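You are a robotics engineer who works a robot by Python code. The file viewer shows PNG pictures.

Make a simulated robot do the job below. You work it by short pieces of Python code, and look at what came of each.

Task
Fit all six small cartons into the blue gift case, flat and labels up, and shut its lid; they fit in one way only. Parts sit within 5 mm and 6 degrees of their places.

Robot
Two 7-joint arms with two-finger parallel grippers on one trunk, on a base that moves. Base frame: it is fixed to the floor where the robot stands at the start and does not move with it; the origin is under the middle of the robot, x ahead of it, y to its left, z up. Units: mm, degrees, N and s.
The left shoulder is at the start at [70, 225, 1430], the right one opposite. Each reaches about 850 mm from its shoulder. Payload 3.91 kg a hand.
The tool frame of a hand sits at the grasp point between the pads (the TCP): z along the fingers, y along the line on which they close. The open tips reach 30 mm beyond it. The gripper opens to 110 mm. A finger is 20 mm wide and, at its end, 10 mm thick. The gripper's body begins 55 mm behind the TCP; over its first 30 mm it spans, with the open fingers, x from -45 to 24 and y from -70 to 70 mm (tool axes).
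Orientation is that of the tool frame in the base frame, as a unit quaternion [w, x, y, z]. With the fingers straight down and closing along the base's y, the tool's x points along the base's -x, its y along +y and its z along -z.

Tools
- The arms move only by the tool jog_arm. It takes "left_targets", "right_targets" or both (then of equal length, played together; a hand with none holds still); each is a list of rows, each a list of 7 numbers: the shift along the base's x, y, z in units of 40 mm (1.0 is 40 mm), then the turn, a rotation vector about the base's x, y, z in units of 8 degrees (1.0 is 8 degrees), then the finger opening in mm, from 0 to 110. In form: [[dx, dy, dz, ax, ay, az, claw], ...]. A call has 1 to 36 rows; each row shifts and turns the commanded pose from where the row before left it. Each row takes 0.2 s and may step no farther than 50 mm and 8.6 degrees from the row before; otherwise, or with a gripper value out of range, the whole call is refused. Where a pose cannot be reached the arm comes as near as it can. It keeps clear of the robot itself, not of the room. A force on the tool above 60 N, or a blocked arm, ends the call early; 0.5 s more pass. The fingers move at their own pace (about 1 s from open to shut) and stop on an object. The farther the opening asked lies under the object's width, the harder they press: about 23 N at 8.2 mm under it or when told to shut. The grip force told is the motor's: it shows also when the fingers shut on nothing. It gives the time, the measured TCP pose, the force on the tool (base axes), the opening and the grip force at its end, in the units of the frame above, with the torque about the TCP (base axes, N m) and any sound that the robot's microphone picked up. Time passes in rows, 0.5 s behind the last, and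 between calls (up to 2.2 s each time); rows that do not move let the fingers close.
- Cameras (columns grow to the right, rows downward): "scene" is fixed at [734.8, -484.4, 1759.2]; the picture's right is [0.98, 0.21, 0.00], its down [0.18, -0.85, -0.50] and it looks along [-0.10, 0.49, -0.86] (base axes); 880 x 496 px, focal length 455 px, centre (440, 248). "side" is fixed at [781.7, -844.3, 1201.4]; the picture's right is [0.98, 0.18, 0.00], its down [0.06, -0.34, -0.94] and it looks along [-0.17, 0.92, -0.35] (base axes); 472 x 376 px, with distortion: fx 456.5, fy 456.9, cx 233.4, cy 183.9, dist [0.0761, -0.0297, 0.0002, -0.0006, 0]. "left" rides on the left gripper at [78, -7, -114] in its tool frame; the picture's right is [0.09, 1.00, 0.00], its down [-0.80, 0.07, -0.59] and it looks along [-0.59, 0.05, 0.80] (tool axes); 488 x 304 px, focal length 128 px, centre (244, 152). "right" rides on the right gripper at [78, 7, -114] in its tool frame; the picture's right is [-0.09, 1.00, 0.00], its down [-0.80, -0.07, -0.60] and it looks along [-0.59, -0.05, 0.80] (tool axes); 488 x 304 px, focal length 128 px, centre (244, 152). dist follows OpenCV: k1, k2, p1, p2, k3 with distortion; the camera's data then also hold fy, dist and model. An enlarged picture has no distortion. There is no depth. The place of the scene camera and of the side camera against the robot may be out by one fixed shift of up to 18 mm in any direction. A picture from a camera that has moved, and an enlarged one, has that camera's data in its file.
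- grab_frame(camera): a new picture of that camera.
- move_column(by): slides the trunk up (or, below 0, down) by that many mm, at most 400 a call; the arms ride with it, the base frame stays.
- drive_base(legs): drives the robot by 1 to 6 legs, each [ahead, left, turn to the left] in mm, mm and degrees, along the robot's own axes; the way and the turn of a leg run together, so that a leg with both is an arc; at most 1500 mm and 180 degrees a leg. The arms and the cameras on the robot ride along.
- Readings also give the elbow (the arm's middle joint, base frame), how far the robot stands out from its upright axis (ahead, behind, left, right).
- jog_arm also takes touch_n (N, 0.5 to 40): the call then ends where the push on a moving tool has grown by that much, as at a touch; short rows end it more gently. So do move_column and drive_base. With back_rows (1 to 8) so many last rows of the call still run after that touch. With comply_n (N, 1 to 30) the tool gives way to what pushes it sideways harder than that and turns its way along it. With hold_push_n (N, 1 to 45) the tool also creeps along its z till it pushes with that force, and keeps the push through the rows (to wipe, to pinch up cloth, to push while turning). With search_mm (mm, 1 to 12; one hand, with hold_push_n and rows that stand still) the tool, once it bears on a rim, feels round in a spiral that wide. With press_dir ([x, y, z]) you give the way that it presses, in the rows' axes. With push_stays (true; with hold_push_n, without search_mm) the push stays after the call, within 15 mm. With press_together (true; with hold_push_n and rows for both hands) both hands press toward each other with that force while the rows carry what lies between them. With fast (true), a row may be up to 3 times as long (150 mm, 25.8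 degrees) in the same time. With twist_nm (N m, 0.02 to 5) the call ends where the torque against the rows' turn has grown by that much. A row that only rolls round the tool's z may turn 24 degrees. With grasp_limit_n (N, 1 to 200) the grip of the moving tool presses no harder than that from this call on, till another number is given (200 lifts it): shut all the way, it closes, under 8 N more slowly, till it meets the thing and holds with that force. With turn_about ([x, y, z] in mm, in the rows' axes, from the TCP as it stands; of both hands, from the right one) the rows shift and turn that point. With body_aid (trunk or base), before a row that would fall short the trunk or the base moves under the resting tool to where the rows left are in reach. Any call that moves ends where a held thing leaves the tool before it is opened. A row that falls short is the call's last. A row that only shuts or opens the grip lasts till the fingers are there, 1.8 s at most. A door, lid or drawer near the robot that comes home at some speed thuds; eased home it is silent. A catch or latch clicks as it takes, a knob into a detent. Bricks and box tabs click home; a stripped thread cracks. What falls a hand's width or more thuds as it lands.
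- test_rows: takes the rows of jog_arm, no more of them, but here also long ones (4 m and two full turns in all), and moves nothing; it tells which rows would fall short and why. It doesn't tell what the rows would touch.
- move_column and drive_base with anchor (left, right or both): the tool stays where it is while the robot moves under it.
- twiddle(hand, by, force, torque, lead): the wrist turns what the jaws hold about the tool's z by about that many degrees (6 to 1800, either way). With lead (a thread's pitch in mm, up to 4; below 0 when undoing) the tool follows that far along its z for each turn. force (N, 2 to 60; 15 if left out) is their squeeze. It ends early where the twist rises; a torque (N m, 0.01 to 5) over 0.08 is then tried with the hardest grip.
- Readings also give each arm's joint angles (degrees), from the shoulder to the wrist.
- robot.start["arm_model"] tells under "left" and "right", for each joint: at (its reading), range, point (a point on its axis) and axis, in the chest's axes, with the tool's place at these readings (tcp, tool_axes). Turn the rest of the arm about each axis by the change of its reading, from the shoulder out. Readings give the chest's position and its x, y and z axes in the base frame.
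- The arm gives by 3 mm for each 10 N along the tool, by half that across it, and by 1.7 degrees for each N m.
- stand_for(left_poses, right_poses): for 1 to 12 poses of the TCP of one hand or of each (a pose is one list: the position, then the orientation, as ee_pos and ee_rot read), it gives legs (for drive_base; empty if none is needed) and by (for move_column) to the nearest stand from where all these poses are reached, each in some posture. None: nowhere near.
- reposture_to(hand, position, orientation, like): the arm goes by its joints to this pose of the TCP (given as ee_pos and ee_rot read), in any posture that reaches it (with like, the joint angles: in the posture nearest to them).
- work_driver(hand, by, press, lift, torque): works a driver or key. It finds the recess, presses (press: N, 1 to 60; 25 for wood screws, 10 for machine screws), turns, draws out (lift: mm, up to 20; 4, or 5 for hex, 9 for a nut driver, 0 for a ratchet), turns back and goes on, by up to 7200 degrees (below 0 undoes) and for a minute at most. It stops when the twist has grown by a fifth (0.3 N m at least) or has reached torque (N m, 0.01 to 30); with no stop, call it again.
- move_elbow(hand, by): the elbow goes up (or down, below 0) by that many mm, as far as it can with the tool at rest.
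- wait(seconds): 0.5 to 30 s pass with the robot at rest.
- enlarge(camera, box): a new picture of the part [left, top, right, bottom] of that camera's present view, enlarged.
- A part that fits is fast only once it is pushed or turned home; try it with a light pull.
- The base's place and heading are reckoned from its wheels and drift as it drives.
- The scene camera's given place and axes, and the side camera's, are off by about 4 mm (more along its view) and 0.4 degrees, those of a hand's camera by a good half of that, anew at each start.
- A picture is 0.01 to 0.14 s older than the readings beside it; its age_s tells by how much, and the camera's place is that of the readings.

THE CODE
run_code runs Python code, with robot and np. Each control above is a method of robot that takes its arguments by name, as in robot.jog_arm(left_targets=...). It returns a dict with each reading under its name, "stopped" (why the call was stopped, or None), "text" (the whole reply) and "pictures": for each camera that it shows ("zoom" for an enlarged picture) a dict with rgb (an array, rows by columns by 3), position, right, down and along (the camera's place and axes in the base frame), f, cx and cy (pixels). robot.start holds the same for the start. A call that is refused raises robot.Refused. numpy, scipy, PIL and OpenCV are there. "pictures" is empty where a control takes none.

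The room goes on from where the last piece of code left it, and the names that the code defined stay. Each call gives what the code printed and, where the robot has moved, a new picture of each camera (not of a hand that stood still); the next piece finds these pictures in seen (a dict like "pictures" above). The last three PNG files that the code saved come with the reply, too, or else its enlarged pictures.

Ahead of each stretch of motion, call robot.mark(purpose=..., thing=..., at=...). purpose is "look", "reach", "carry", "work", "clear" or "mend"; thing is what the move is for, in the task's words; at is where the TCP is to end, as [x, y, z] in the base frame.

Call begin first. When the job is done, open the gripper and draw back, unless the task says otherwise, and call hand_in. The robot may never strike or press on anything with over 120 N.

Request:
begin()

```text
The code runs in /workdir/runs/start0.
time: 0.0
left_ee_pos: [524.3, 321.3, 1118.4]
left_ee_rot: [0.001, 0.0, 1.0, -0.002]
left_ft_force: [-0.1, 0.0, 0.4]
left_moment: [-0.01, 0.02, 0.0]
left_gripper_width: 110.0
left_grasp_force: 0.0
left_joint angles: [86.4, 52.7, -93.1, 83.9, -83.8, -1.6, 121.2]
left_elbow: [266.4, 452.3, 1416.4]
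right_ee_pos: [475.7, -87.0, 1016.7]
right_ee_rot: [0.0, 0.001, 1.0, -0.001]
right_ft_force: [0.6, 0.3, -0.4]
right_moment: [-0.05, 0.0, -0.01]
right_gripper_width: 109.9
right_grasp_force: 0.1
right_joint angles: [8.7, -6.0, -13.3, 94.4, -15.1, -104.5, 28.7]
right_elbow: [135.9, -187.9, 1138.2]
trunk travel left (down, up): [-925.0, 15.0]
robot x, y, heading: [0.4, -3.0, 0.0]
stands out: [577.0, 265.0, 521.0, 283.0]
chest position: [5.1, 2.1, 1429.2]
chest axes: [[1.0, 0.0, -0.004], [0.0, 1.0, -0.0014], [0.004, 0.0014, 1.0]]
at 0 s; pictures: scene, right, left, side
```

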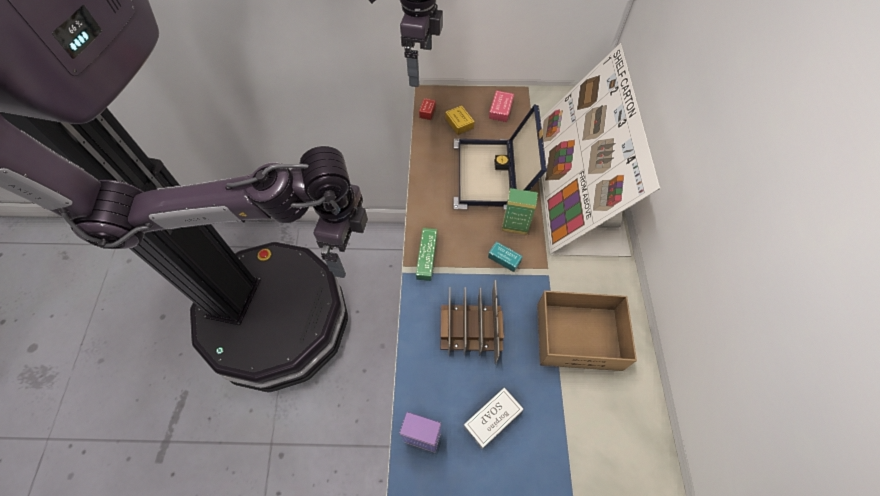

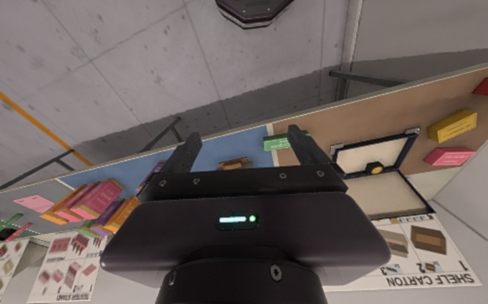

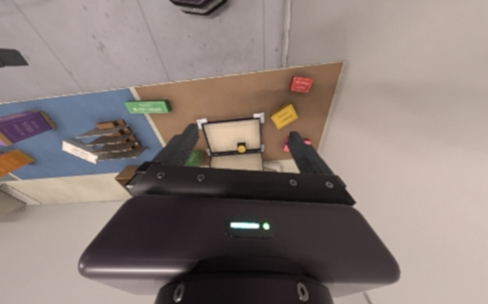

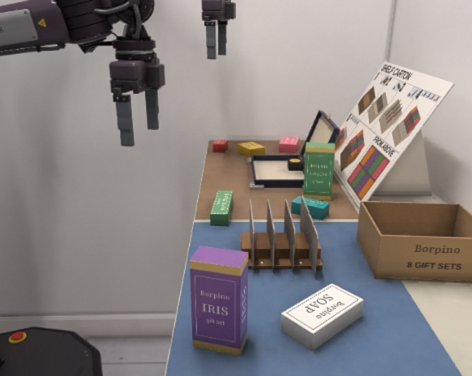

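```python
print(robot.start.keys())
for k,v in robot.start['pictures'].items():
    print(k,{a:b for a,b in v.items() if a!='rgb'})
r=robot.enlarge(camera='scene',box=[400,70,580,290])
print(r['text'])
r2=robot.enlarge(camera='side',box=[190,100,360,235])
print(r2['text'])
```

```text
dict_keys(['stopped', 'text', 'time', 'left_ee_pos', 'left_ee_rot', 'left_ft_force', 'left_moment', 'left_gripper_width', 'left_grasp_force', 'left_joint angles', 'left_elbow', 'right_ee_pos', 'right_ee_rot', 'right_ft_force', 'right_moment', 'right_gripper_width', 'right_grasp_force', 'right_joint angles', 'right_elbow', 'trunk travel left (down, up)', 'robot x, y, heading', 'stands out', 'chest position', 'chest axes', 'pictures', 'arm_model'])
scene {'position': array([ 734.8, -484.4, 1759.2]), 'right': array([0.9781, 0.2083, 0.    ]), 'down': array([ 0.1801, -0.8456, -0.5025]), 'along': array([-0.1047,  0.4915, -0.8646]), 'f': 454.9, 'cx': 440.0, 'cy': 248.0, 'age_s': 0.037}
right {'position': array([ 398.1,  -82.1, 1129.7]), 'right': array([ 0.0875,  0.9961, -0.0024]), 'down': array([ 0.8015, -0.0691,  0.5939]), 'along': array([ 0.5915, -0.054 , -0.8045]), 'f': 127.6, 'cx': 244.0, 'cy': 152.0, 'age_s': 0.051}
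left {'position': array([ 446.2,  313.2, 1232.9]), 'right': array([-0.0884,  0.9961, -0.0011]), 'down': array([0.8011, 0.0718, 0.5942]), 'along': array([ 0.5919,  0.0516, -0.8043]), 'f': 127.6, 'cx': 244.0, 'cy': 152.0, 'age_s': 0.049}
side {'position': array([ 781.7, -844.3, 1201.4]), 'right': array([0.9828, 0.1847, 0.    ]), 'down': array([ 0.0642, -0.3414, -0.9377]), 'along': array([-0.1732,  0.9216, -0.3473]), 'f': 456.5, 'cx': 233.4, 'cy': 183.9, 'fy': 456.9, 'dist': array([ 0.0761, -0.0297,  0.0002, -0.0006,  0.    ]), 'model': 'radial', 'age_s': 0.02}
2.25 times; it has an f, cx and cy of its own
2.79 times; it has an f, cx and cy of its own
at 0 s; pictures: 002_zoom.png, 003_zoom.png
```

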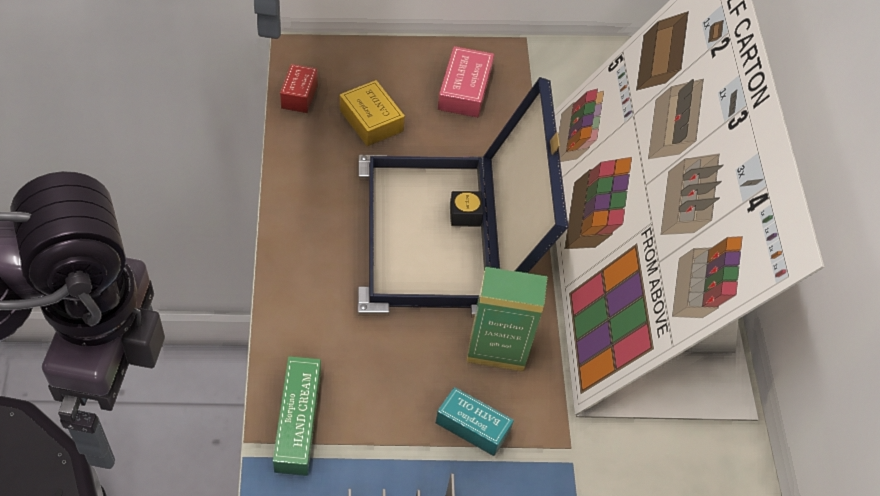

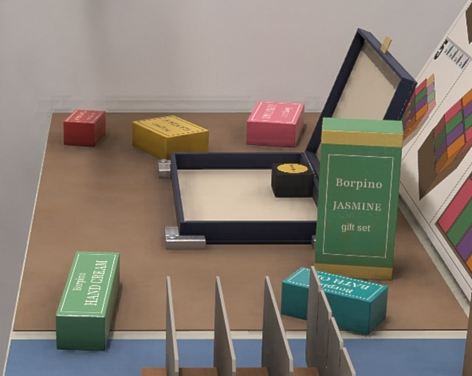

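```python
from PIL import Image
import cv2
Z={}
def zoom(cam,box,name):
    r=robot.enlarge(camera=cam,box=box)
    p=r['pictures']['zoom']; Z[name]=p
    Image.fromarray(p['rgb']).save(name+'.png')
    print(name,p['rgb'].shape,{a:b for a,b in p.items() if a in('f','cx','cy')})
    return p
zoom('scene',[435,130,581,213],'s_case')
zoom('scene',[400,75,546,158],'s_top')
zoom('scene',[400,205,546,288],'s_mid')
```

```text
s_case (496, 880, 3) {'f': 2718.3, 'cx': 33.6, 'cy': 705.2}
s_top (496, 880, 3) {'f': 2718.3, 'cx': 242.8, 'cy': 1033.8}
s_mid (496, 880, 3) {'f': 2718.3, 'cx': 242.8, 'cy': 257.0}
at 0 s; pictures: s_case.png, s_top.png, s_mid.png
```

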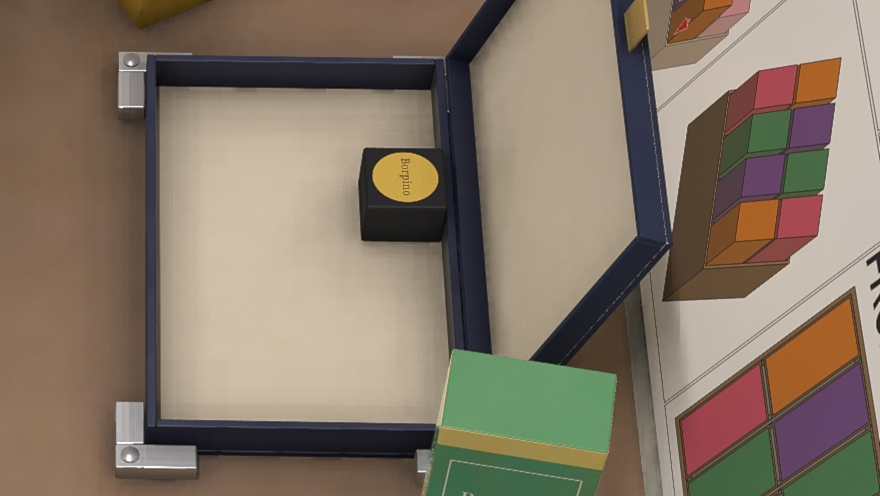

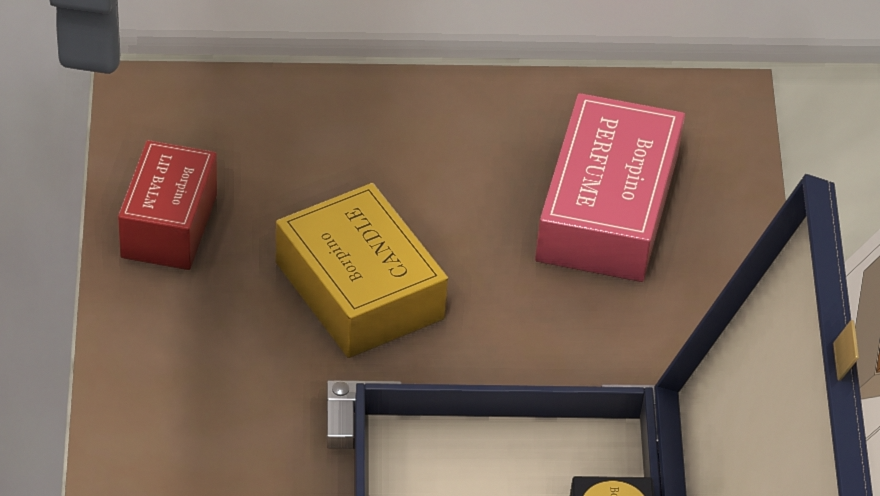

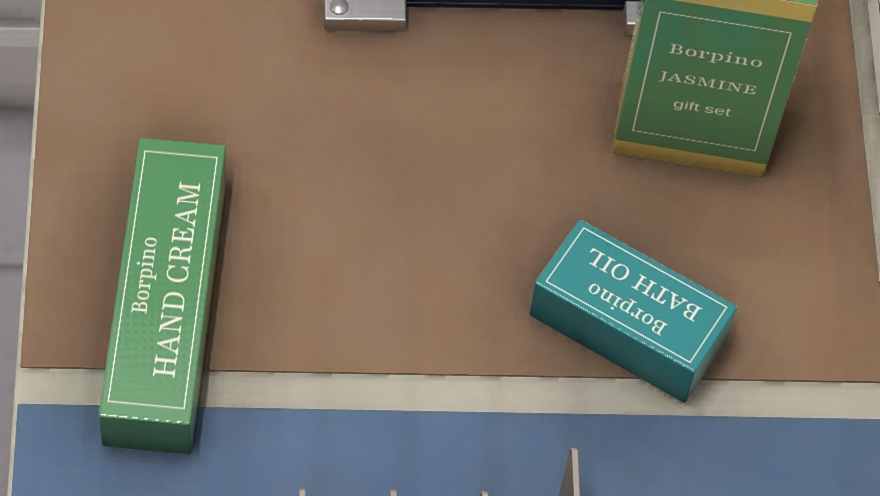

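```python
zoom('scene',[420,372,566,455],'s_soap')
zoom('side',[270,268,378,354],'d_soap')
zoom('side',[240,125,319,188],'d_case')
```

```text
s_soap (496, 880, 3) {'f': 2718.3, 'cx': 123.3, 'cy': -741.0}
d_soap (376, 472, 3) {'f': 2013.0, 'cx': -160.2, 'cy': -366.5}
d_case (376, 472, 3) {'f': 2730.5, 'cx': -39.3, 'cy': 351.6}
at 0 s; pictures: s_soap.png, d_soap.png, d_case.png
```

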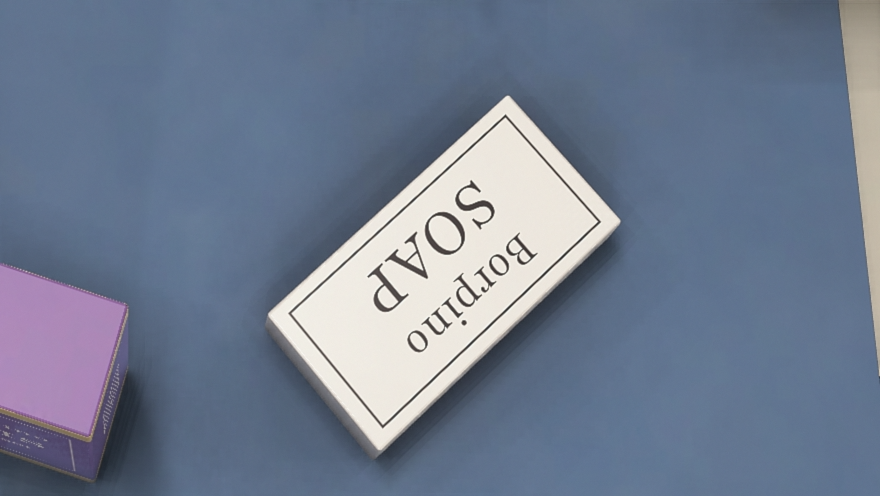

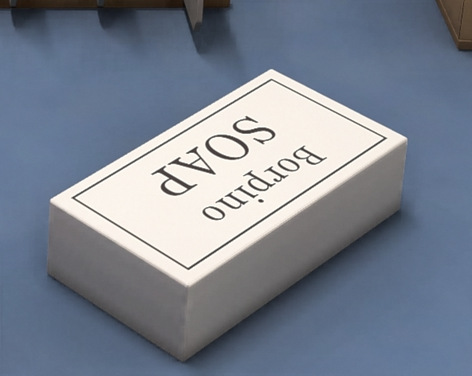

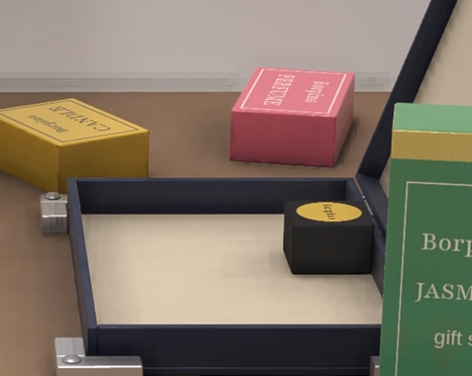

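```python
zoom('side',[200,115,279,178],'d_top')
zoom('side',[190,175,269,238],'d_hand')
zoom('side',[270,170,349,233],'d_bath')
```

```text
d_top (376, 472, 3) {'f': 2728.6, 'cx': 199.5, 'cy': 411.1}
d_hand (376, 472, 3) {'f': 2728.6, 'cx': 259.3, 'cy': 53.3}
d_bath (376, 472, 3) {'f': 2734.0, 'cx': -218.2, 'cy': 83.0}
at 0 s; pictures: d_top.png, d_hand.png, d_bath.png
```

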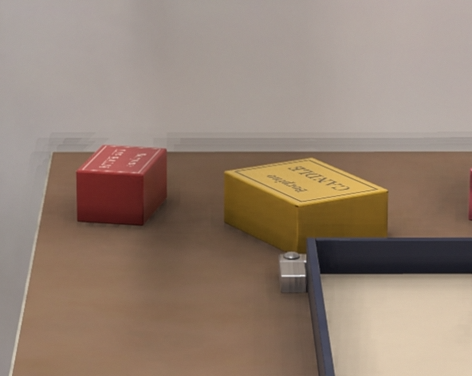

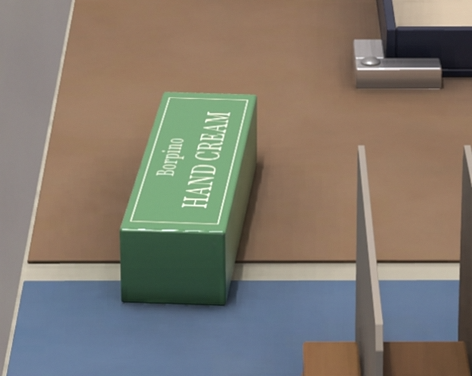

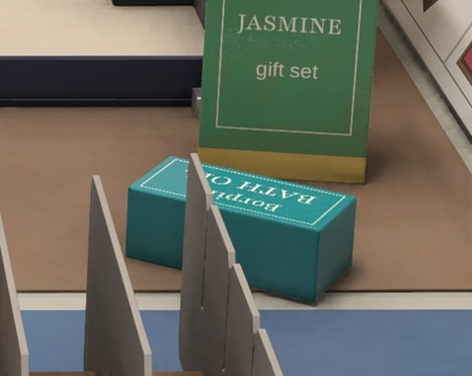

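```python
zoom('side',[275,100,354,163],'d_lid')
zoom('scene',[470,95,616,178],'s_lid')
zoom('scene',[370,240,670,496],'s_rest')
```

```text
d_lid (376, 472, 3) {'f': 2737.5, 'cx': -248.3, 'cy': 501.0}
s_lid (496, 880, 3) {'f': 2718.3, 'cx': -175.5, 'cy': 914.3}
s_rest (496, 880, 3) {'f': 881.3, 'cx': 285.0, 'cy': 15.5}
at 0 s; pictures: d_lid.png, s_lid.png, s_rest.png
```

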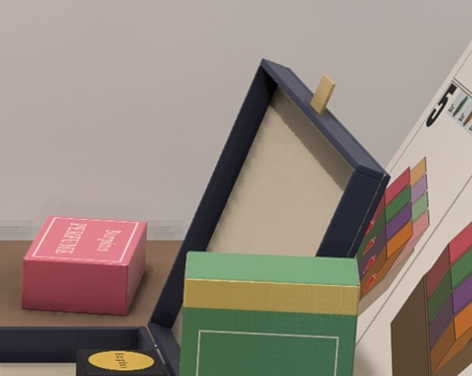

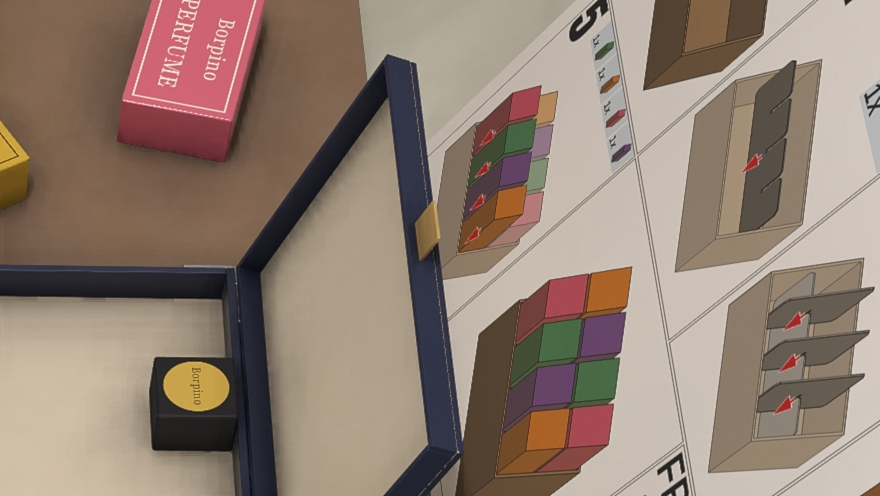

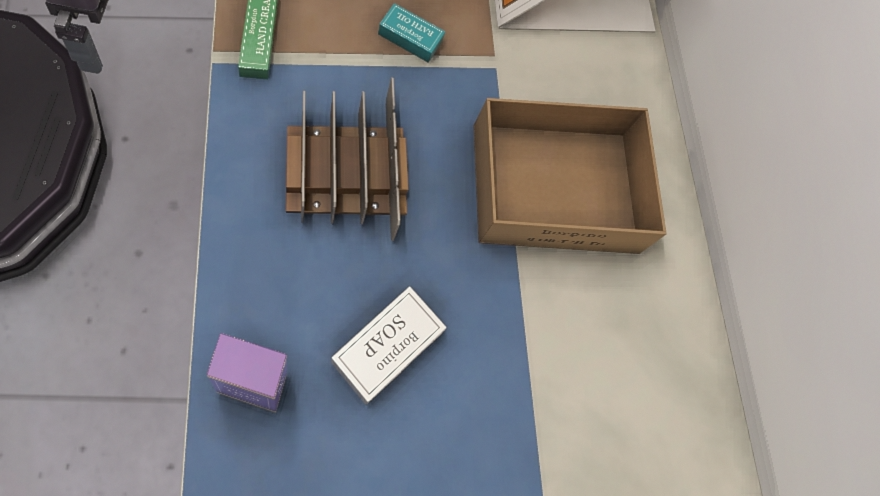

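```python
def ray(p,u,v):
    f=p['f']; fy=p.get('fy',f)
    x=(u-p['cx'])/f; y=(v-p['cy'])/fy
    if 'dist' in p and p['dist'] is not None:
        K=np.array([[f,0,p['cx']],[0,fy,p['cy']],[0,0,1]])
        x,y=cv2.undistortPoints(np.array([[[u,v]]],float),K,np.array(p['dist']))[0,0]
    d=np.array(p['along'])+x*np.array(p['right'])+y*np.array(p['down'])
    return np.array(p['position'],float),d/np.linalg.norm(d)
def onz(p,u,v,z):
    o,d=ray(p,u,v); return o+d*(z-o[2])/d[2]
def tri(*obs):
    A=np.zeros((3,3));b=np.zeros(3);R=[]
    for p,u,v in obs:
        o,d=ray(p,u,v); M=np.eye(3)-np.outer(d,d); A+=M;b+=M@o;R.append((o,M))
    X=np.linalg.solve(A,b)
    return X,[round(float(np.linalg.norm(M@(X-o))),1) for o,M in R]
def proj(p,X):
    X=np.asarray(X,float)-p['position']
    z=X@p['along']; x=X@p['right']/z; y=X@p['down']/z
    if 'dist' in p and p['dist'] is not None:
        k1,k2,p1,p2,k3=p['dist']; r2=x*x+y*y; k=1+k1*r2+k2*r2*r2+k3*r2**3
        x,y=x*k+2*p1*x*y+p2*(r2+2*x*x), y*k+p1*(r2+2*y*y)+2*p2*x*y
    return np.array([p['cx']+p['f']*x,p['cy']+p.get('fy',p['f'])*y]).T
np.set_printoptions(precision=1,suppress=True,linewidth=150)
pairs={
'soap1':(('s_soap',508,95),('d_soap',272,69)),
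'soap2':(('s_soap',621,222),('d_soap',408,139)),
'soap3':(('s_soap',380,452),('d_soap',189,286)),
'soap4':(('s_soap',267,316),('d_soap',50,199)),
'hand1':(('s_mid',139,139),('d_hand',164,92)),
'hand2':(('s_mid',225,145),('d_hand',256,95)),
'hand3':(('s_mid',192,423),('d_hand',225,233)),
'hand4':(('s_mid',99,415),('d_hand',120,229)),
'hand3b':(('s_mid',191,453),('d_hand',225,305)),
'hand4b':(('s_mid',102,446),('d_hand',122,302)),
'bath1':(('s_mid',581,220),('d_bath',171,156)),
'bath2':(('s_mid',737,306),('d_bath',356,196)),
'bath3':(('s_mid',694,372),('d_bath',319,232)),
'bath4':(('s_mid',535,282),('d_bath',128,187)),
'bath3b':(('s_mid',686,401),('d_bath',315,305)),
'lip1':(('s_top',149,141),('d_top',104,145)),
'lip2':(('s_top',217,151),('d_top',167,149)),
'lip3':(('s_top',190,229),('d_top',143,175)),
'lip4':(('s_top',119,217),('d_top',77,172)),
'lip3b':(('s_top',190,269),('d_top',143,223)),
'can1':(('s_top',373,183),('d_top',312,157)),
'can2':(('s_top',447,278),('d_top',388,191)),
'can3':(('s_top',350,319),('d_top',299,207)),
'can4':(('s_top',276,221),('d_top',224,171)),
'per1':(('s_top',579,94),('d_case',255,67)),
'per2':(('s_top',685,112),('d_case',355,73)),
'per3':(('s_top',650,240),('d_case',336,117)),
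'per4':(('s_top',539,221),('d_case',231,110)),
'per3b':(('s_top',643,280),('d_case',333,166)),
'caseFL':(('s_case',147,56),('d_case',67,179)),
'caseFR':(('s_case',147,427),('d_case',87,328)),
'blk1':(('s_case',364,148),('d_case',285,201)),
'blk4':(('s_case',360,206),('d_case',293,226)),
'blk4b':(('s_case',362,240),('d_case',292,274)),
'lidL':(('s_lid',388,55),('d_lid',263,59)),
'lidR':(('s_lid',463,453),('d_lid',390,176)),
}
T={}
for k,v in pairs.items():
    X,e=tri(*[(Z[n],a,b) for n,a,b in v]); T[k]=X; print(k,X,e)
for n in ['soap','hand','bath','lip','can','per']:
    P=[T[n+str(i)] for i in (1,2,3,4)]
    print(n,[round(np.linalg.norm(P[i]-P[(i+1)%4]),1) for i in range(4)],np.mean(P,0))
```

```text
soap1 [ 816.2 -246.7  830.9] [0.3, 0.3]
soap2 [ 858.  -279.5  830.7] [0.2, 0.2]
soap3 [ 791.9 -364.6  830.8] [0.1, 0.1]
soap4 [ 749.8 -332.3  831.4] [0.1, 0.1]
hand1 [570.   87.9 832.1] [0.1, 0.1]
hand2 [604.4  92.7 831.6] [0.1, 0.1]
hand3 [618.2 -32.6 831.2] [0.6, 0.6]
hand4 [583.1 -36.8 831.6] [0.2, 0.2]
hand3b [617.7 -32.5 804.7] [0.2, 0.2]
hand4b [583.1 -36.8 804.8] [0.1, 0.1]
bath1 [750.4  87.4 831.9] [0.1, 0.1]
bath2 [815.9  61.3 831.9] [0.1, 0.1]
bath3 [803.3  29.5 830.8] [0.1, 0.1]
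bath4 [737.   55.7 831.6] [0.0, 0.0]
bath3b [803.9  31.6 802.6] [0.1, 0.1]
lip1 [472.8 525.8 831.8] [0.0, 0.0]
lip2 [506.6 526.8 831. ] [0.0, 0.0]
lip3 [505.3 471.6 831.7] [0.1, 0.1]
lip4 [470.3 472.9 831.1] [0.0, 0.0]
lip3b [505.  471.3 806.4] [0.0, 0.0]
can1 [585.1 519.3 832.5] [0.1, 0.1]
can2 [631.  465.6 831.4] [0.2, 0.2]
can3 [591.3 430.8 830.9] [0.3, 0.3]
can4 [544.6 484.8 832.2] [0.0, 0.0]
per1 [672.6 602.1 832. ] [0.4, 0.4]
per2 [726.  600.9 831.5] [0.1, 0.1]
per3 [721.  510.5 831.3] [0.1, 0.1]
per4 [667.5 511.2 832.1] [0.2, 0.2]
per3b [720.8 510.9 805.2] [0.0, 0.0]
caseFL [600.5 396.  825.5] [0.2, 0.2]
caseFR [640.  189.1 825.8] [0.3, 0.3]
blk1 [707.  354.8 833.1] [0.1, 0.1]
blk4 [711.7 322.7 831.5] [1.3, 1.3]
blk4b [713.5 322.7 809. ] [0.1, 0.1]
lidL [781.7 430.  954.5] [0.0, 0.0]
lidR [833.  225.5 950.2] [0.1, 0.1]
soap [np.float64(53.1), np.float64(107.7), np.float64(53.1), np.float64(108.4)] [ 804.  -305.8  830.9]
hand [np.float64(34.7), np.float64(126.0), np.float64(35.3), np.float64(125.4)] [593.9  27.8 831.6]
bath [np.float64(70.5), np.float64(34.2), np.float64(71.3), np.float64(34.4)] [776.7  58.5 831.5]
lip [np.float64(33.8), np.float64(55.3), np.float64(35.0), np.float64(53.0)] [488.7 499.3 831.4]
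can [np.float64(70.7), np.float64(52.8), np.float64(71.4), np.float64(53.2)] [588.  475.1 831.8]
per [np.float64(53.4), np.float64(90.6), np.float64(53.5), np.float64(91.1)] [696.8 556.2 831.7]
at 0 s; pictures: none, as the robot has not moved
```

```python
pcs={'soap':(3,6),'hand':(2,7),'bath':(2,4),'lip':(2,3),'can':(3,4),'per':(3,5)}
def solve(bc,br):
    G=[[None]*11 for _ in range(7)]
    for r in (br,br+1):
        for c in (bc,bc+1): G[r][c]='#'
    sols=[]
    def rec(left,pl):
        if not left: sols.append(dict(pl)); return
        r,c=next((r,c) for r in range(7) for c in range(11) if G[r][c] is None)
        for n in left:
            a,b=pcs[n]
            for h,w in ((a,b),(b,a)):
                if r+h<=7 and c+w<=11 and all(G[i][j] is None for i in range(r,r+h) for j in range(c,c+w)):
                    for i in range(r,r+h):
                        for j in range(c,c+w): G[i][j]=n
                    pl[n]=(r,c,h,w); rec([m for m in left if m!=n],pl); del pl[n]
                    for i in range(r,r+h):
                        for j in range(c,c+w): G[i][j]=None
    rec(list(pcs),{}); return sols
for bc in range(0,6):
    s=solve(bc,5); print(bc,len(s), s if bc==3 else '')
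for s in solve(3,5):
    G=[['##  ']*11 for _ in range(7)]
    for n,(r,c,h,w) in s.items():
        for i in range(r,r+h):
            for j in range(c,c+w): G[i][j]=n.ljust(4)
    for row in G[::-1]: print(' '.join(row))
print(robot.start['arm_model'])
zoom('scene',[340,0,486,90],'s_lf')
zoom('scene',[270,205,416,288],'s_rf')
zoom('side',[90,75,190,155],'d_rf')
```

```text
0 1 
1 0 
2 1 
3 1 [{'soap': (0, 0, 3, 6), 'per': (0, 6, 5, 3), 'hand': (0, 9, 7, 2), 'can': (3, 0, 4, 3), 'lip': (3, 3, 2, 3), 'bath': (5, 5, 2, 4)}]
4 1 
5 1 
can  can  can  ##   ##   bath bath bath bath hand hand
can  can  can  ##   ##   bath bath bath bath hand hand
can  can  can  lip  lip  lip  per  per  per  hand hand
can  can  can  lip  lip  lip  per  per  per  hand hand
soap soap soap soap soap soap per  per  per  hand hand
soap soap soap soap soap soap per  per  per  hand hand
soap soap soap soap soap soap per  per  per  hand hand
{'left': {'at': [86.43, 52.75, -93.06, 83.92, -83.75, -1.63, 121.18], 'range': [[-66.0, 170.0], [-23.0, 147.0], [-147.0, 147.0], [2.0, 144.0], [-84.0, 84.0], [-115.0, 115.0], [-172.0, 172.0]], 'point': [[64.3, 153.0, 0.7], [64.3, 223.0, 0.8], [118.7, 294.6, -2.3], [261.4, 449.7, -11.5], [514.0, 319.6, -41.5], [513.4, 317.9, -116.4], [513.8, 318.0, -171.4]], 'axis': [[0.0, -1.0, -0.0014], [0.0583, -0.0014, 0.9983], [-0.6043, -0.796, 0.0342], [-0.1006, 0.0337, -0.9944], [-0.5172, -0.8556, 0.0234], [-0.8559, 0.5172, -0.0053], [-0.0072, -0.0015, 1.0]], 'slides': [False, False, False, False, False, False, False], 'tcp': [514.8, 318.2, -306.4], 'tool_axes': [[-1.0, -0.0007, -0.0072], [-0.0007, 1.0, 0.0015], [0.0072, 0.0015, -1.0]]}, 'right': {'at': [8.67, -5.95, -13.3, 94.37, -15.13, -104.5, 28.73], 'range': [[-66.0, 170.0], [-23.0, 147.0], [-147.0, 147.0], [2.0, 144.0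], [-84.0, 84.0], [-115.0, 115.0], [-172.0, 172.0]], 'point': [[64.3, -157.0, 0.2], [64.3, -227.0, 0.1], [78.2, -217.5, -88.3], [129.6, -190.9, -291.1], [403.0, -125.8, -239.6], [466.5, -91.0, -220.3], [466.9, -90.9, -275.3]], 'axis': [[0.0, -1.0, -0.0014], [-0.988, 0.0002, -0.1547], [0.1538, 0.1051, -0.9825], [0.2428, -0.9679, -0.0655], [0.2264, 0.1222, -0.9664], [0.4806, -0.8769, 0.0017], [0.0071, 0.0019, -1.0]], 'slides': [False, False, False, False, False, False, False], 'tcp': [467.9, -90.6, -410.3], 'tool_axes': [[-1.0, 0.0001, -0.0071], [0.0, 1.0, 0.0019], [0.0071, 0.0019, -1.0]]}}
s_lf (496, 880, 3) {'f': 2506.9, 'cx': 588.8, 'cy': 1366.8}
s_rf (496, 880, 3) {'f': 2718.3, 'cx': 1019.7, 'cy': 257.0}
d_rf (376, 472, 3) {'f': 2155.7, 'cx': 673.8, 'cy': 511.4}
at 0 s; pictures: s_lf.png, s_rf.png, d_rf.png
```

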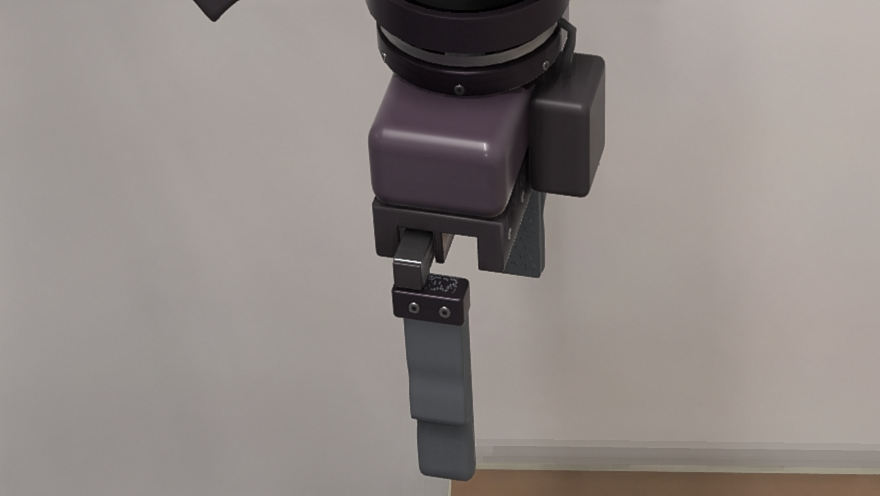

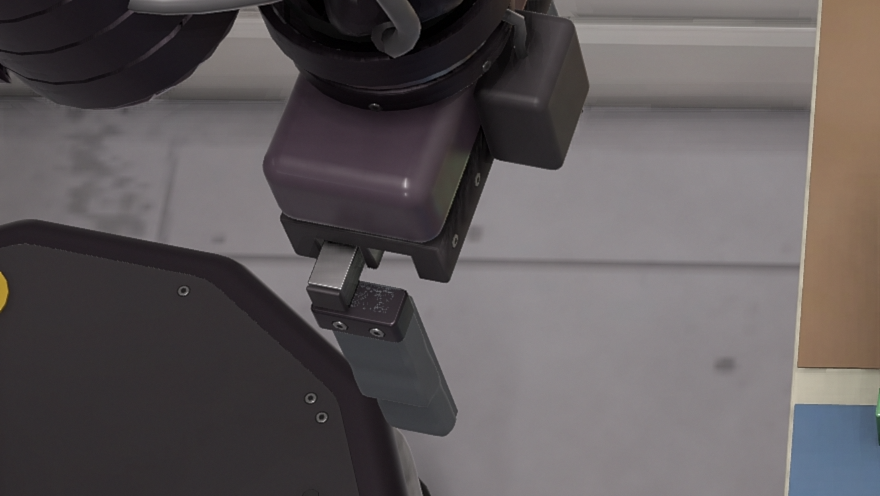

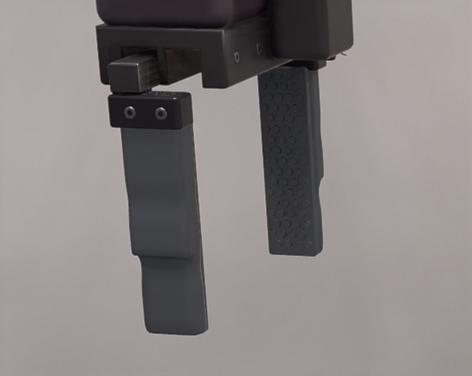

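```python
from scipy.spatial.transform import Rotation as Rot
def Rq(q): return Rot.from_quat([q[1],q[2],q[3],q[0]])
s=robot.start
for h,names in (('right',['s_rf','d_rf']),('left',['s_lf'])):
    P=np.array(s[h+'_ee_pos']);R=Rq(s[h+'_ee_rot']).as_matrix()
    for n in names:
        for loc in ([10,-65,30],[-10,-65,30],[-10,-55,30],[10,55,30],[-10,55,30],[-10,65,30]):
            print(h,n,loc,proj(Z[n],P+R@np.array(loc)))
print(tri((Z['s_rf'],340,326),(Z['d_rf'],130,113)),tri((Z['s_rf'],377,332),(Z['d_rf'],161,114)))
print(tri((Z['s_rf'],386,427),(Z['d_rf'],146,332)),tri((Z['s_rf'],448,436),(Z['d_rf'],200,335)))
zoom('left',[190,105,272,156],'l_case')
zoom('left',[255,70,337,125],'l_top')
zoom('left',[105,85,187,136],'l_hand')
```

```text
right s_rf [10, -65, 30] [405.7 442.3]
right s_rf [-10, -65, 30] [466.2 454.3]
right s_rf [-10, -55, 30] [476.  426.6]
right s_rf [10, 55, 30] [519.9 130.6]
right s_rf [-10, 55, 30] [576.8 141.1]
right s_rf [-10, 65, 30] [585.3 116.8]
right d_rf [10, -65, 30] [160.1 355.7]
right d_rf [-10, -65, 30] [213.2 358.6]
right d_rf [-10, -55, 30] [223.9 351. ]
right d_rf [10, 55, 30] [279.9 275.3]
right d_rf [-10, 55, 30] [326.7 277.5]
right d_rf [-10, 65, 30] [334.9 271.7]
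left s_lf [10, -65, 30] [429.7 513.8]
left s_lf [-10, -65, 30] [480.2 521.2]
left s_lf [-10, -55, 30] [486.2 503.7]
left s_lf [10, 55, 30] [500.  315.9]
left s_lf [-10, 55, 30] [547.7 322.5]
left s_lf [-10, 65, 30] [553.  306.9]
(array([ 465.3, -158.1, 1074.1]), [0.3, 0.3]) (array([ 476.3, -157.8, 1074. ]), [0.3, 0.3])
(array([ 460.8, -151.9,  995.3]), [0.1, 0.1]) (array([ 480.6, -150.6,  994.9]), [0.0, 0.0])
l_case (304, 488, 3) {'f': 759.2, 'cx': 321.4, 'cy': 280.0}
l_top (304, 488, 3) {'f': 705.1, 'cx': -43.4, 'cy': 453.2}
l_hand (304, 488, 3) {'f': 759.2, 'cx': 827.2, 'cy': 399.0}
at 0 s; pictures: l_case.png, l_top.png, l_hand.png
```

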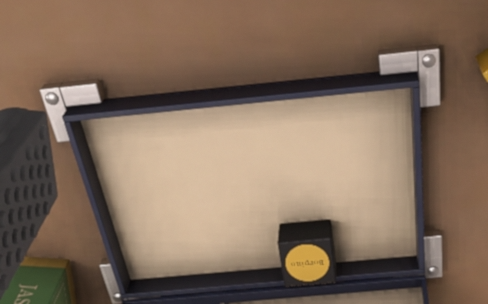

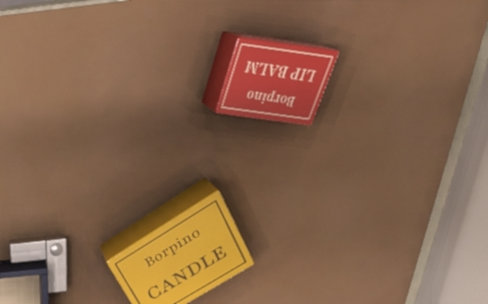

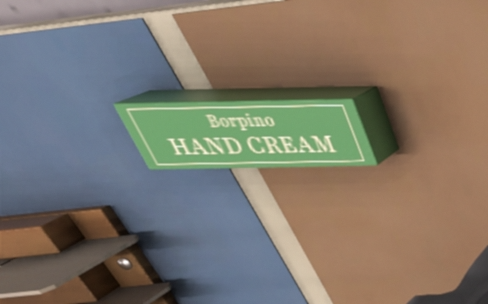

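```python
S=robot.start['pictures']
sh=np.array([5,-0.7,-8.3])
for nm,(u,v,z) in {'wallfloor1':(10,219,8),'wallfloor2':(390,223,8),'tabcornerFL':(415,86,804),'tabFR':(387,495,804),'tabLB':(560,86,804),'tabback1':(632,256,804),'tabback2':(690,495,804)}.items():
    print(nm,onz(S['scene'],u,v,z)+sh)
# jasmine, iris, rack
for nm,a,b in [('jasTopBL',('s_case',453,350),('d_lid',187,252)),('jasTopBR',('s_case',617,373),('d_lid',358,257)),('jasTopFL',('s_case',439,427),('d_lid',185,280)),('jasTopFR',('s_case',609,452),('d_lid',361,287)),('jasBotFL',('s_mid',613,153),('d_bath',199,176)),('jasBotFR',('s_mid',765,177),('d_bath',365,185)),('rack4',('s_mid',573,449),('d_bath',194,153)),('rack3',('s_mid',484,492),('d_bath',96,176)),('tab1',('s_lid',433,202),('d_lid',325,74)),('lidLo',('s_lid',414,64),('d_lid',288,66))]:
    X,e=tri((Z[a[0]],a[1],a[2]),(Z[b[0]],b[1],b[2])); print(nm,X+sh,e)
# hand camera check
for nm,a,k in [('caseFL',('l_case',420,72),'caseFL'),('caseFR',('l_case',63,116),'caseFR'),('lip1',('l_top',340,49),'lip1'),('lip2',('l_top',313,125),'lip2'),('lip3',('l_top',215,113),'lip3'),('lip4',('l_top',236,34),'lip4'),('hand1',('l_hand',351,97),'hand1'),('hand2',('l_hand',377,166),'hand2'),('hand3',('l_hand',149,169),'hand3'),('hand4',('l_hand',114,104),'hand4')]:
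    X=T[k]+sh; print(nm,X,onz(Z[a[0]],a[1],a[2],X[2])-X)
zoom('scene',[0,60,440,308],'s_wall')
zoom('right',[320,50,488,230],'r_case')
zoom('left',[200,0,420,140],'l_wall')
```

```text
wallfloor1 [-1449.3   247.9    -0.3]
wallfloor2 [275.1 592.6  -0.3]
tabcornerFL [429.7 603.2 795.7]
tabFR [ 638.3 -478.3  795.7]
tabLB [864.  695.7 795.7]
tabback1 [1080.2  132.3  795.7]
tabback2 [1185.4 -361.8  795.7]
jasTopBL [763.2 173.3 921.4] [0.1, 0.1]
jasTopBR [826.1 174.8 922.2] [0.4, 0.4]
jasTopFL [763.4 137.  920.5] [0.4, 0.4]
jasTopFR [826.8 138.6 920.7] [0.2, 0.2]
jasBotFL [764.4 139.1 795.3] [0.2, 0.2]
jasBotFR [827.2 140.1 796. ] [0.1, 0.1]
rack4 [766.3 -40.6 875.5] [0.4, 0.4]
rack3 [737.8 -63.6 874.9] [0.2, 0.2]
tab1 [812.7 336.  958.8] [0.4, 0.4]
lidLo [798.2 429.5 943.4] [0.1, 0.1]
caseFL [605.5 395.3 817.2] [ -4.2 -12.8   0. ]
caseFR [645.  188.4 817.5] [  1.3 -10.1   0. ]
lip1 [477.8 525.1 823.5] [ -1.4 -14.6   0. ]
lip2 [511.6 526.1 822.7] [  0.8 -15.    0. ]
lip3 [510.3 470.9 823.4] [  0.8 -14.3   0. ]
lip4 [475.3 472.2 822.8] [ -0.6 -16.1   0. ]
hand1 [575.   87.2 823.8] [  0.5 -10.7   0. ]
hand2 [609.4  92.  823.3] [  2.3 -11.9   0. ]
hand3 [623.2 -33.3 822.9] [  1.6 -12.1   0. ]
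hand4 [588.1 -37.5 823.3] [  2.2 -10.5   0. ]
s_wall (496, 880, 3) {'f': 909.8, 'cx': 880.0, 'cy': 376.0}
r_case (304, 488, 3) {'f': 215.4, 'cx': 75.9, 'cy': 172.3}
l_wall (304, 488, 3) {'f': 277.0, 'cx': 100.7, 'cy': 330.1}
at 0 s; pictures: s_wall.png, r_case.png, l_wall.png
```

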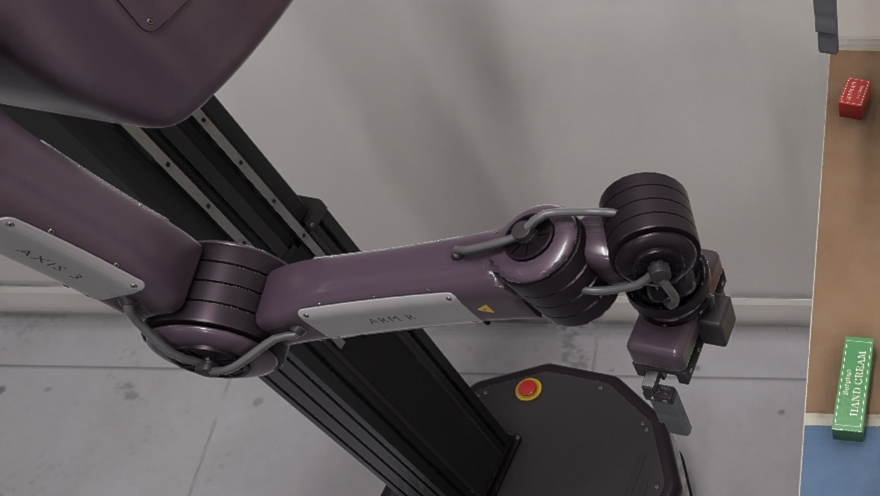

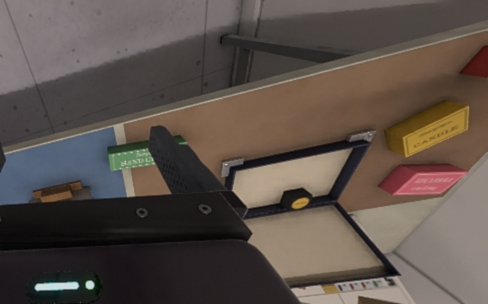

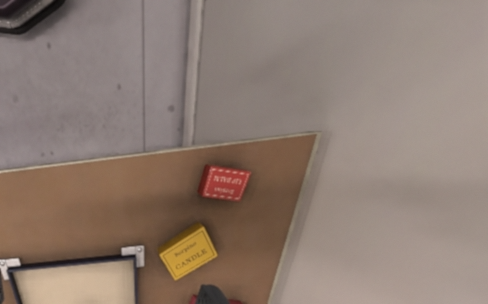

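```python
from PIL import ImageDraw
def crop(p,box,k=4,pts=None,segs=None,name=None,tick=10):
    l,t,r,b=[int(round(a)) for a in box]
    im=Image.fromarray(p['rgb']).crop((l,t,r,b)).resize(((r-l)*k,(b-t)*k),Image.BICUBIC)
    d=ImageDraw.Draw(im)
    for u in range(-(-l//tick)*tick,r,tick):
        d.line([((u-l)*k,0),((u-l)*k,6)],fill=(255,255,0)); 
        if u%(2*tick)==0: d.text(((u-l)*k+2,6),str(u),fill=(255,255,0))
    for v in range(-(-t//tick)*tick,b,tick):
        d.line([(0,(v-t)*k),(6,(v-t)*k)],fill=(255,255,0)); 
        if v%(2*tick)==0: d.text((8,(v-t)*k-5),str(v),fill=(255,255,0))
    if pts is not None:
        for u,v in pts:
            x,y=(u-l)*k,(v-t)*k; d.ellipse([x-2,y-2,x+2,y+2],outline=(0,255,255))
    if segs is not None:
        for a,b_ in segs:
            d.line([((a[0]-l)*k,(a[1]-t)*k),((b_[0]-l)*k,(b_[1]-t)*k)],fill=(0,255,255))
    if name: im.save(name+'.png')
    return im
zoom('side',[180,0,259,63],'d_lf')
zoom('left',[140,115,222,166],'l_f1')
zoom('left',[270,120,352,171],'l_f2')
zoom('right',[250,110,332,161],'r_hand')
zoom('right',[150,120,232,171],'r_f1')
zoom('right',[406,95,488,175],'r_top')
def sheet(names,out,cols=2):
    ims=[Image.fromarray(Z[n]['rgb']) if isinstance(n,str) else n for n in names]
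    w=max(i.width for i in ims);h=max(i.height for i in ims)
    im=Image.new('RGB',(w*cols,h*(-(-len(ims)//cols))))
    for i,a in enumerate(ims): im.paste(a,(w*(i%cols),h*(i//cols)))
    im.save(out+'.png')
sheet(['l_f1','l_f2','r_f1','r_hand'],'sheet1')
Image.fromarray(Z['d_lf']['rgb']).save('d_lf.png')
```

```text
d_lf (376, 472, 3) {'f': 2742.6, 'cx': 318.7, 'cy': 1094.7}
l_f1 (304, 488, 3) {'f': 759.2, 'cx': 618.9, 'cy': 220.4}
l_f2 (304, 488, 3) {'f': 759.2, 'cx': -154.7, 'cy': 190.7}
r_hand (304, 488, 3) {'f': 759.2, 'cx': -35.7, 'cy': 250.2}
r_f1 (304, 488, 3) {'f': 759.2, 'cx': 559.4, 'cy': 190.7}
r_top (304, 488, 3) {'f': 484.7, 'cx': -439.2, 'cy': 216.6}
at 0 s; pictures: r_top.png, sheet1.png, d_lf.png
```

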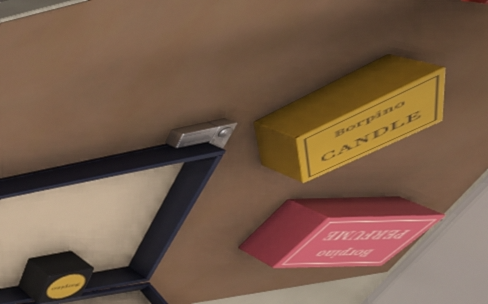

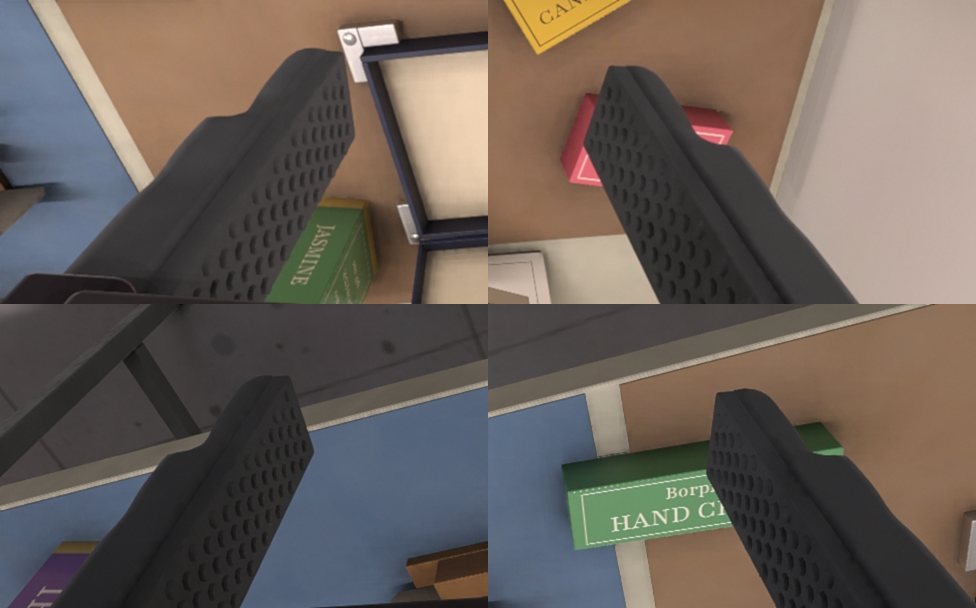

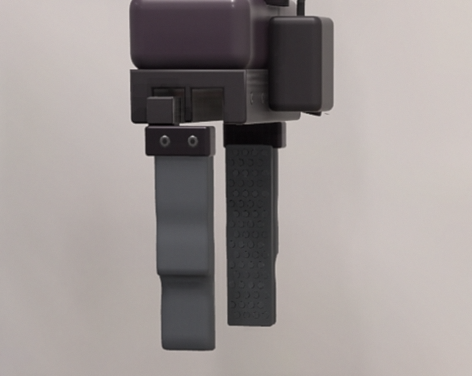

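```python
from scipy.optimize import least_squares
def toolpt(h,loc,s=None):
    s=s or robot.start
    return np.array(s[h+'_ee_pos'])+Rq(s[h+'_ee_rot']).apply(loc)
print(tri((Z['s_lf'],414,308),(Z['d_lf'],164.5,141)),tri((Z['s_lf'],444.5,312),(Z['d_lf'],193,141.5)))
for n,h,sg in (('l_f1','left',-1),('l_f2','left',1),('r_f1','right',-1),('r_hand','right',1)):
    print(n,[proj(Z[n],toolpt(h,[x,sg*55,30])) for x in (10,-10)])
print([proj(Z['d_lf'],toolpt('left',l)) for l in ([10,-65,30],[-10,-65,30],[10,55,30],[-10,55,30])])
a=crop(Z['l_f1'],[290,35,380,155],4);b=crop(Z['l_f2'],[85,50,175,170],4);c=crop(Z['r_f1'],[240,55,330,175],4);d=crop(Z['r_hand'],[200,70,290,190],4)
sheet([a,b,c,d],'sheet1',4)
a=crop(Z['d_lf'],[150,260,290,360],4);b=crop(Z['d_rf'],[130,250,230,350],4);c=crop(Z['d_rf'],[250,170,350,270],4);d=crop(Z['s_lf'],[390,395,500,495],4)
sheet([a,b,c,d],'sheet2',2)
```

```text
(array([ 513.3,  257.9, 1178.7]), [0.0, 0.0]) (array([ 524.5,  258.2, 1178.5]), [0.2, 0.2])
l_f1 [array([359. ,  50.2]), array([369.5, 135.8])]
l_f2 [array([115.1,  63.2]), array([ 88.8, 142.8])]
r_f1 [array([302.7,  62.8]), array([328.2, 143.4])]
r_hand [array([243.8,  80. ]), array([231.6, 166.3])]
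[array([170.3, 378.6]), array([219.1, 379.4]), array([234.1, 352.3]), array([278.6, 353. ])]
at 0 s; pictures: sheet1.png, sheet2.png
```

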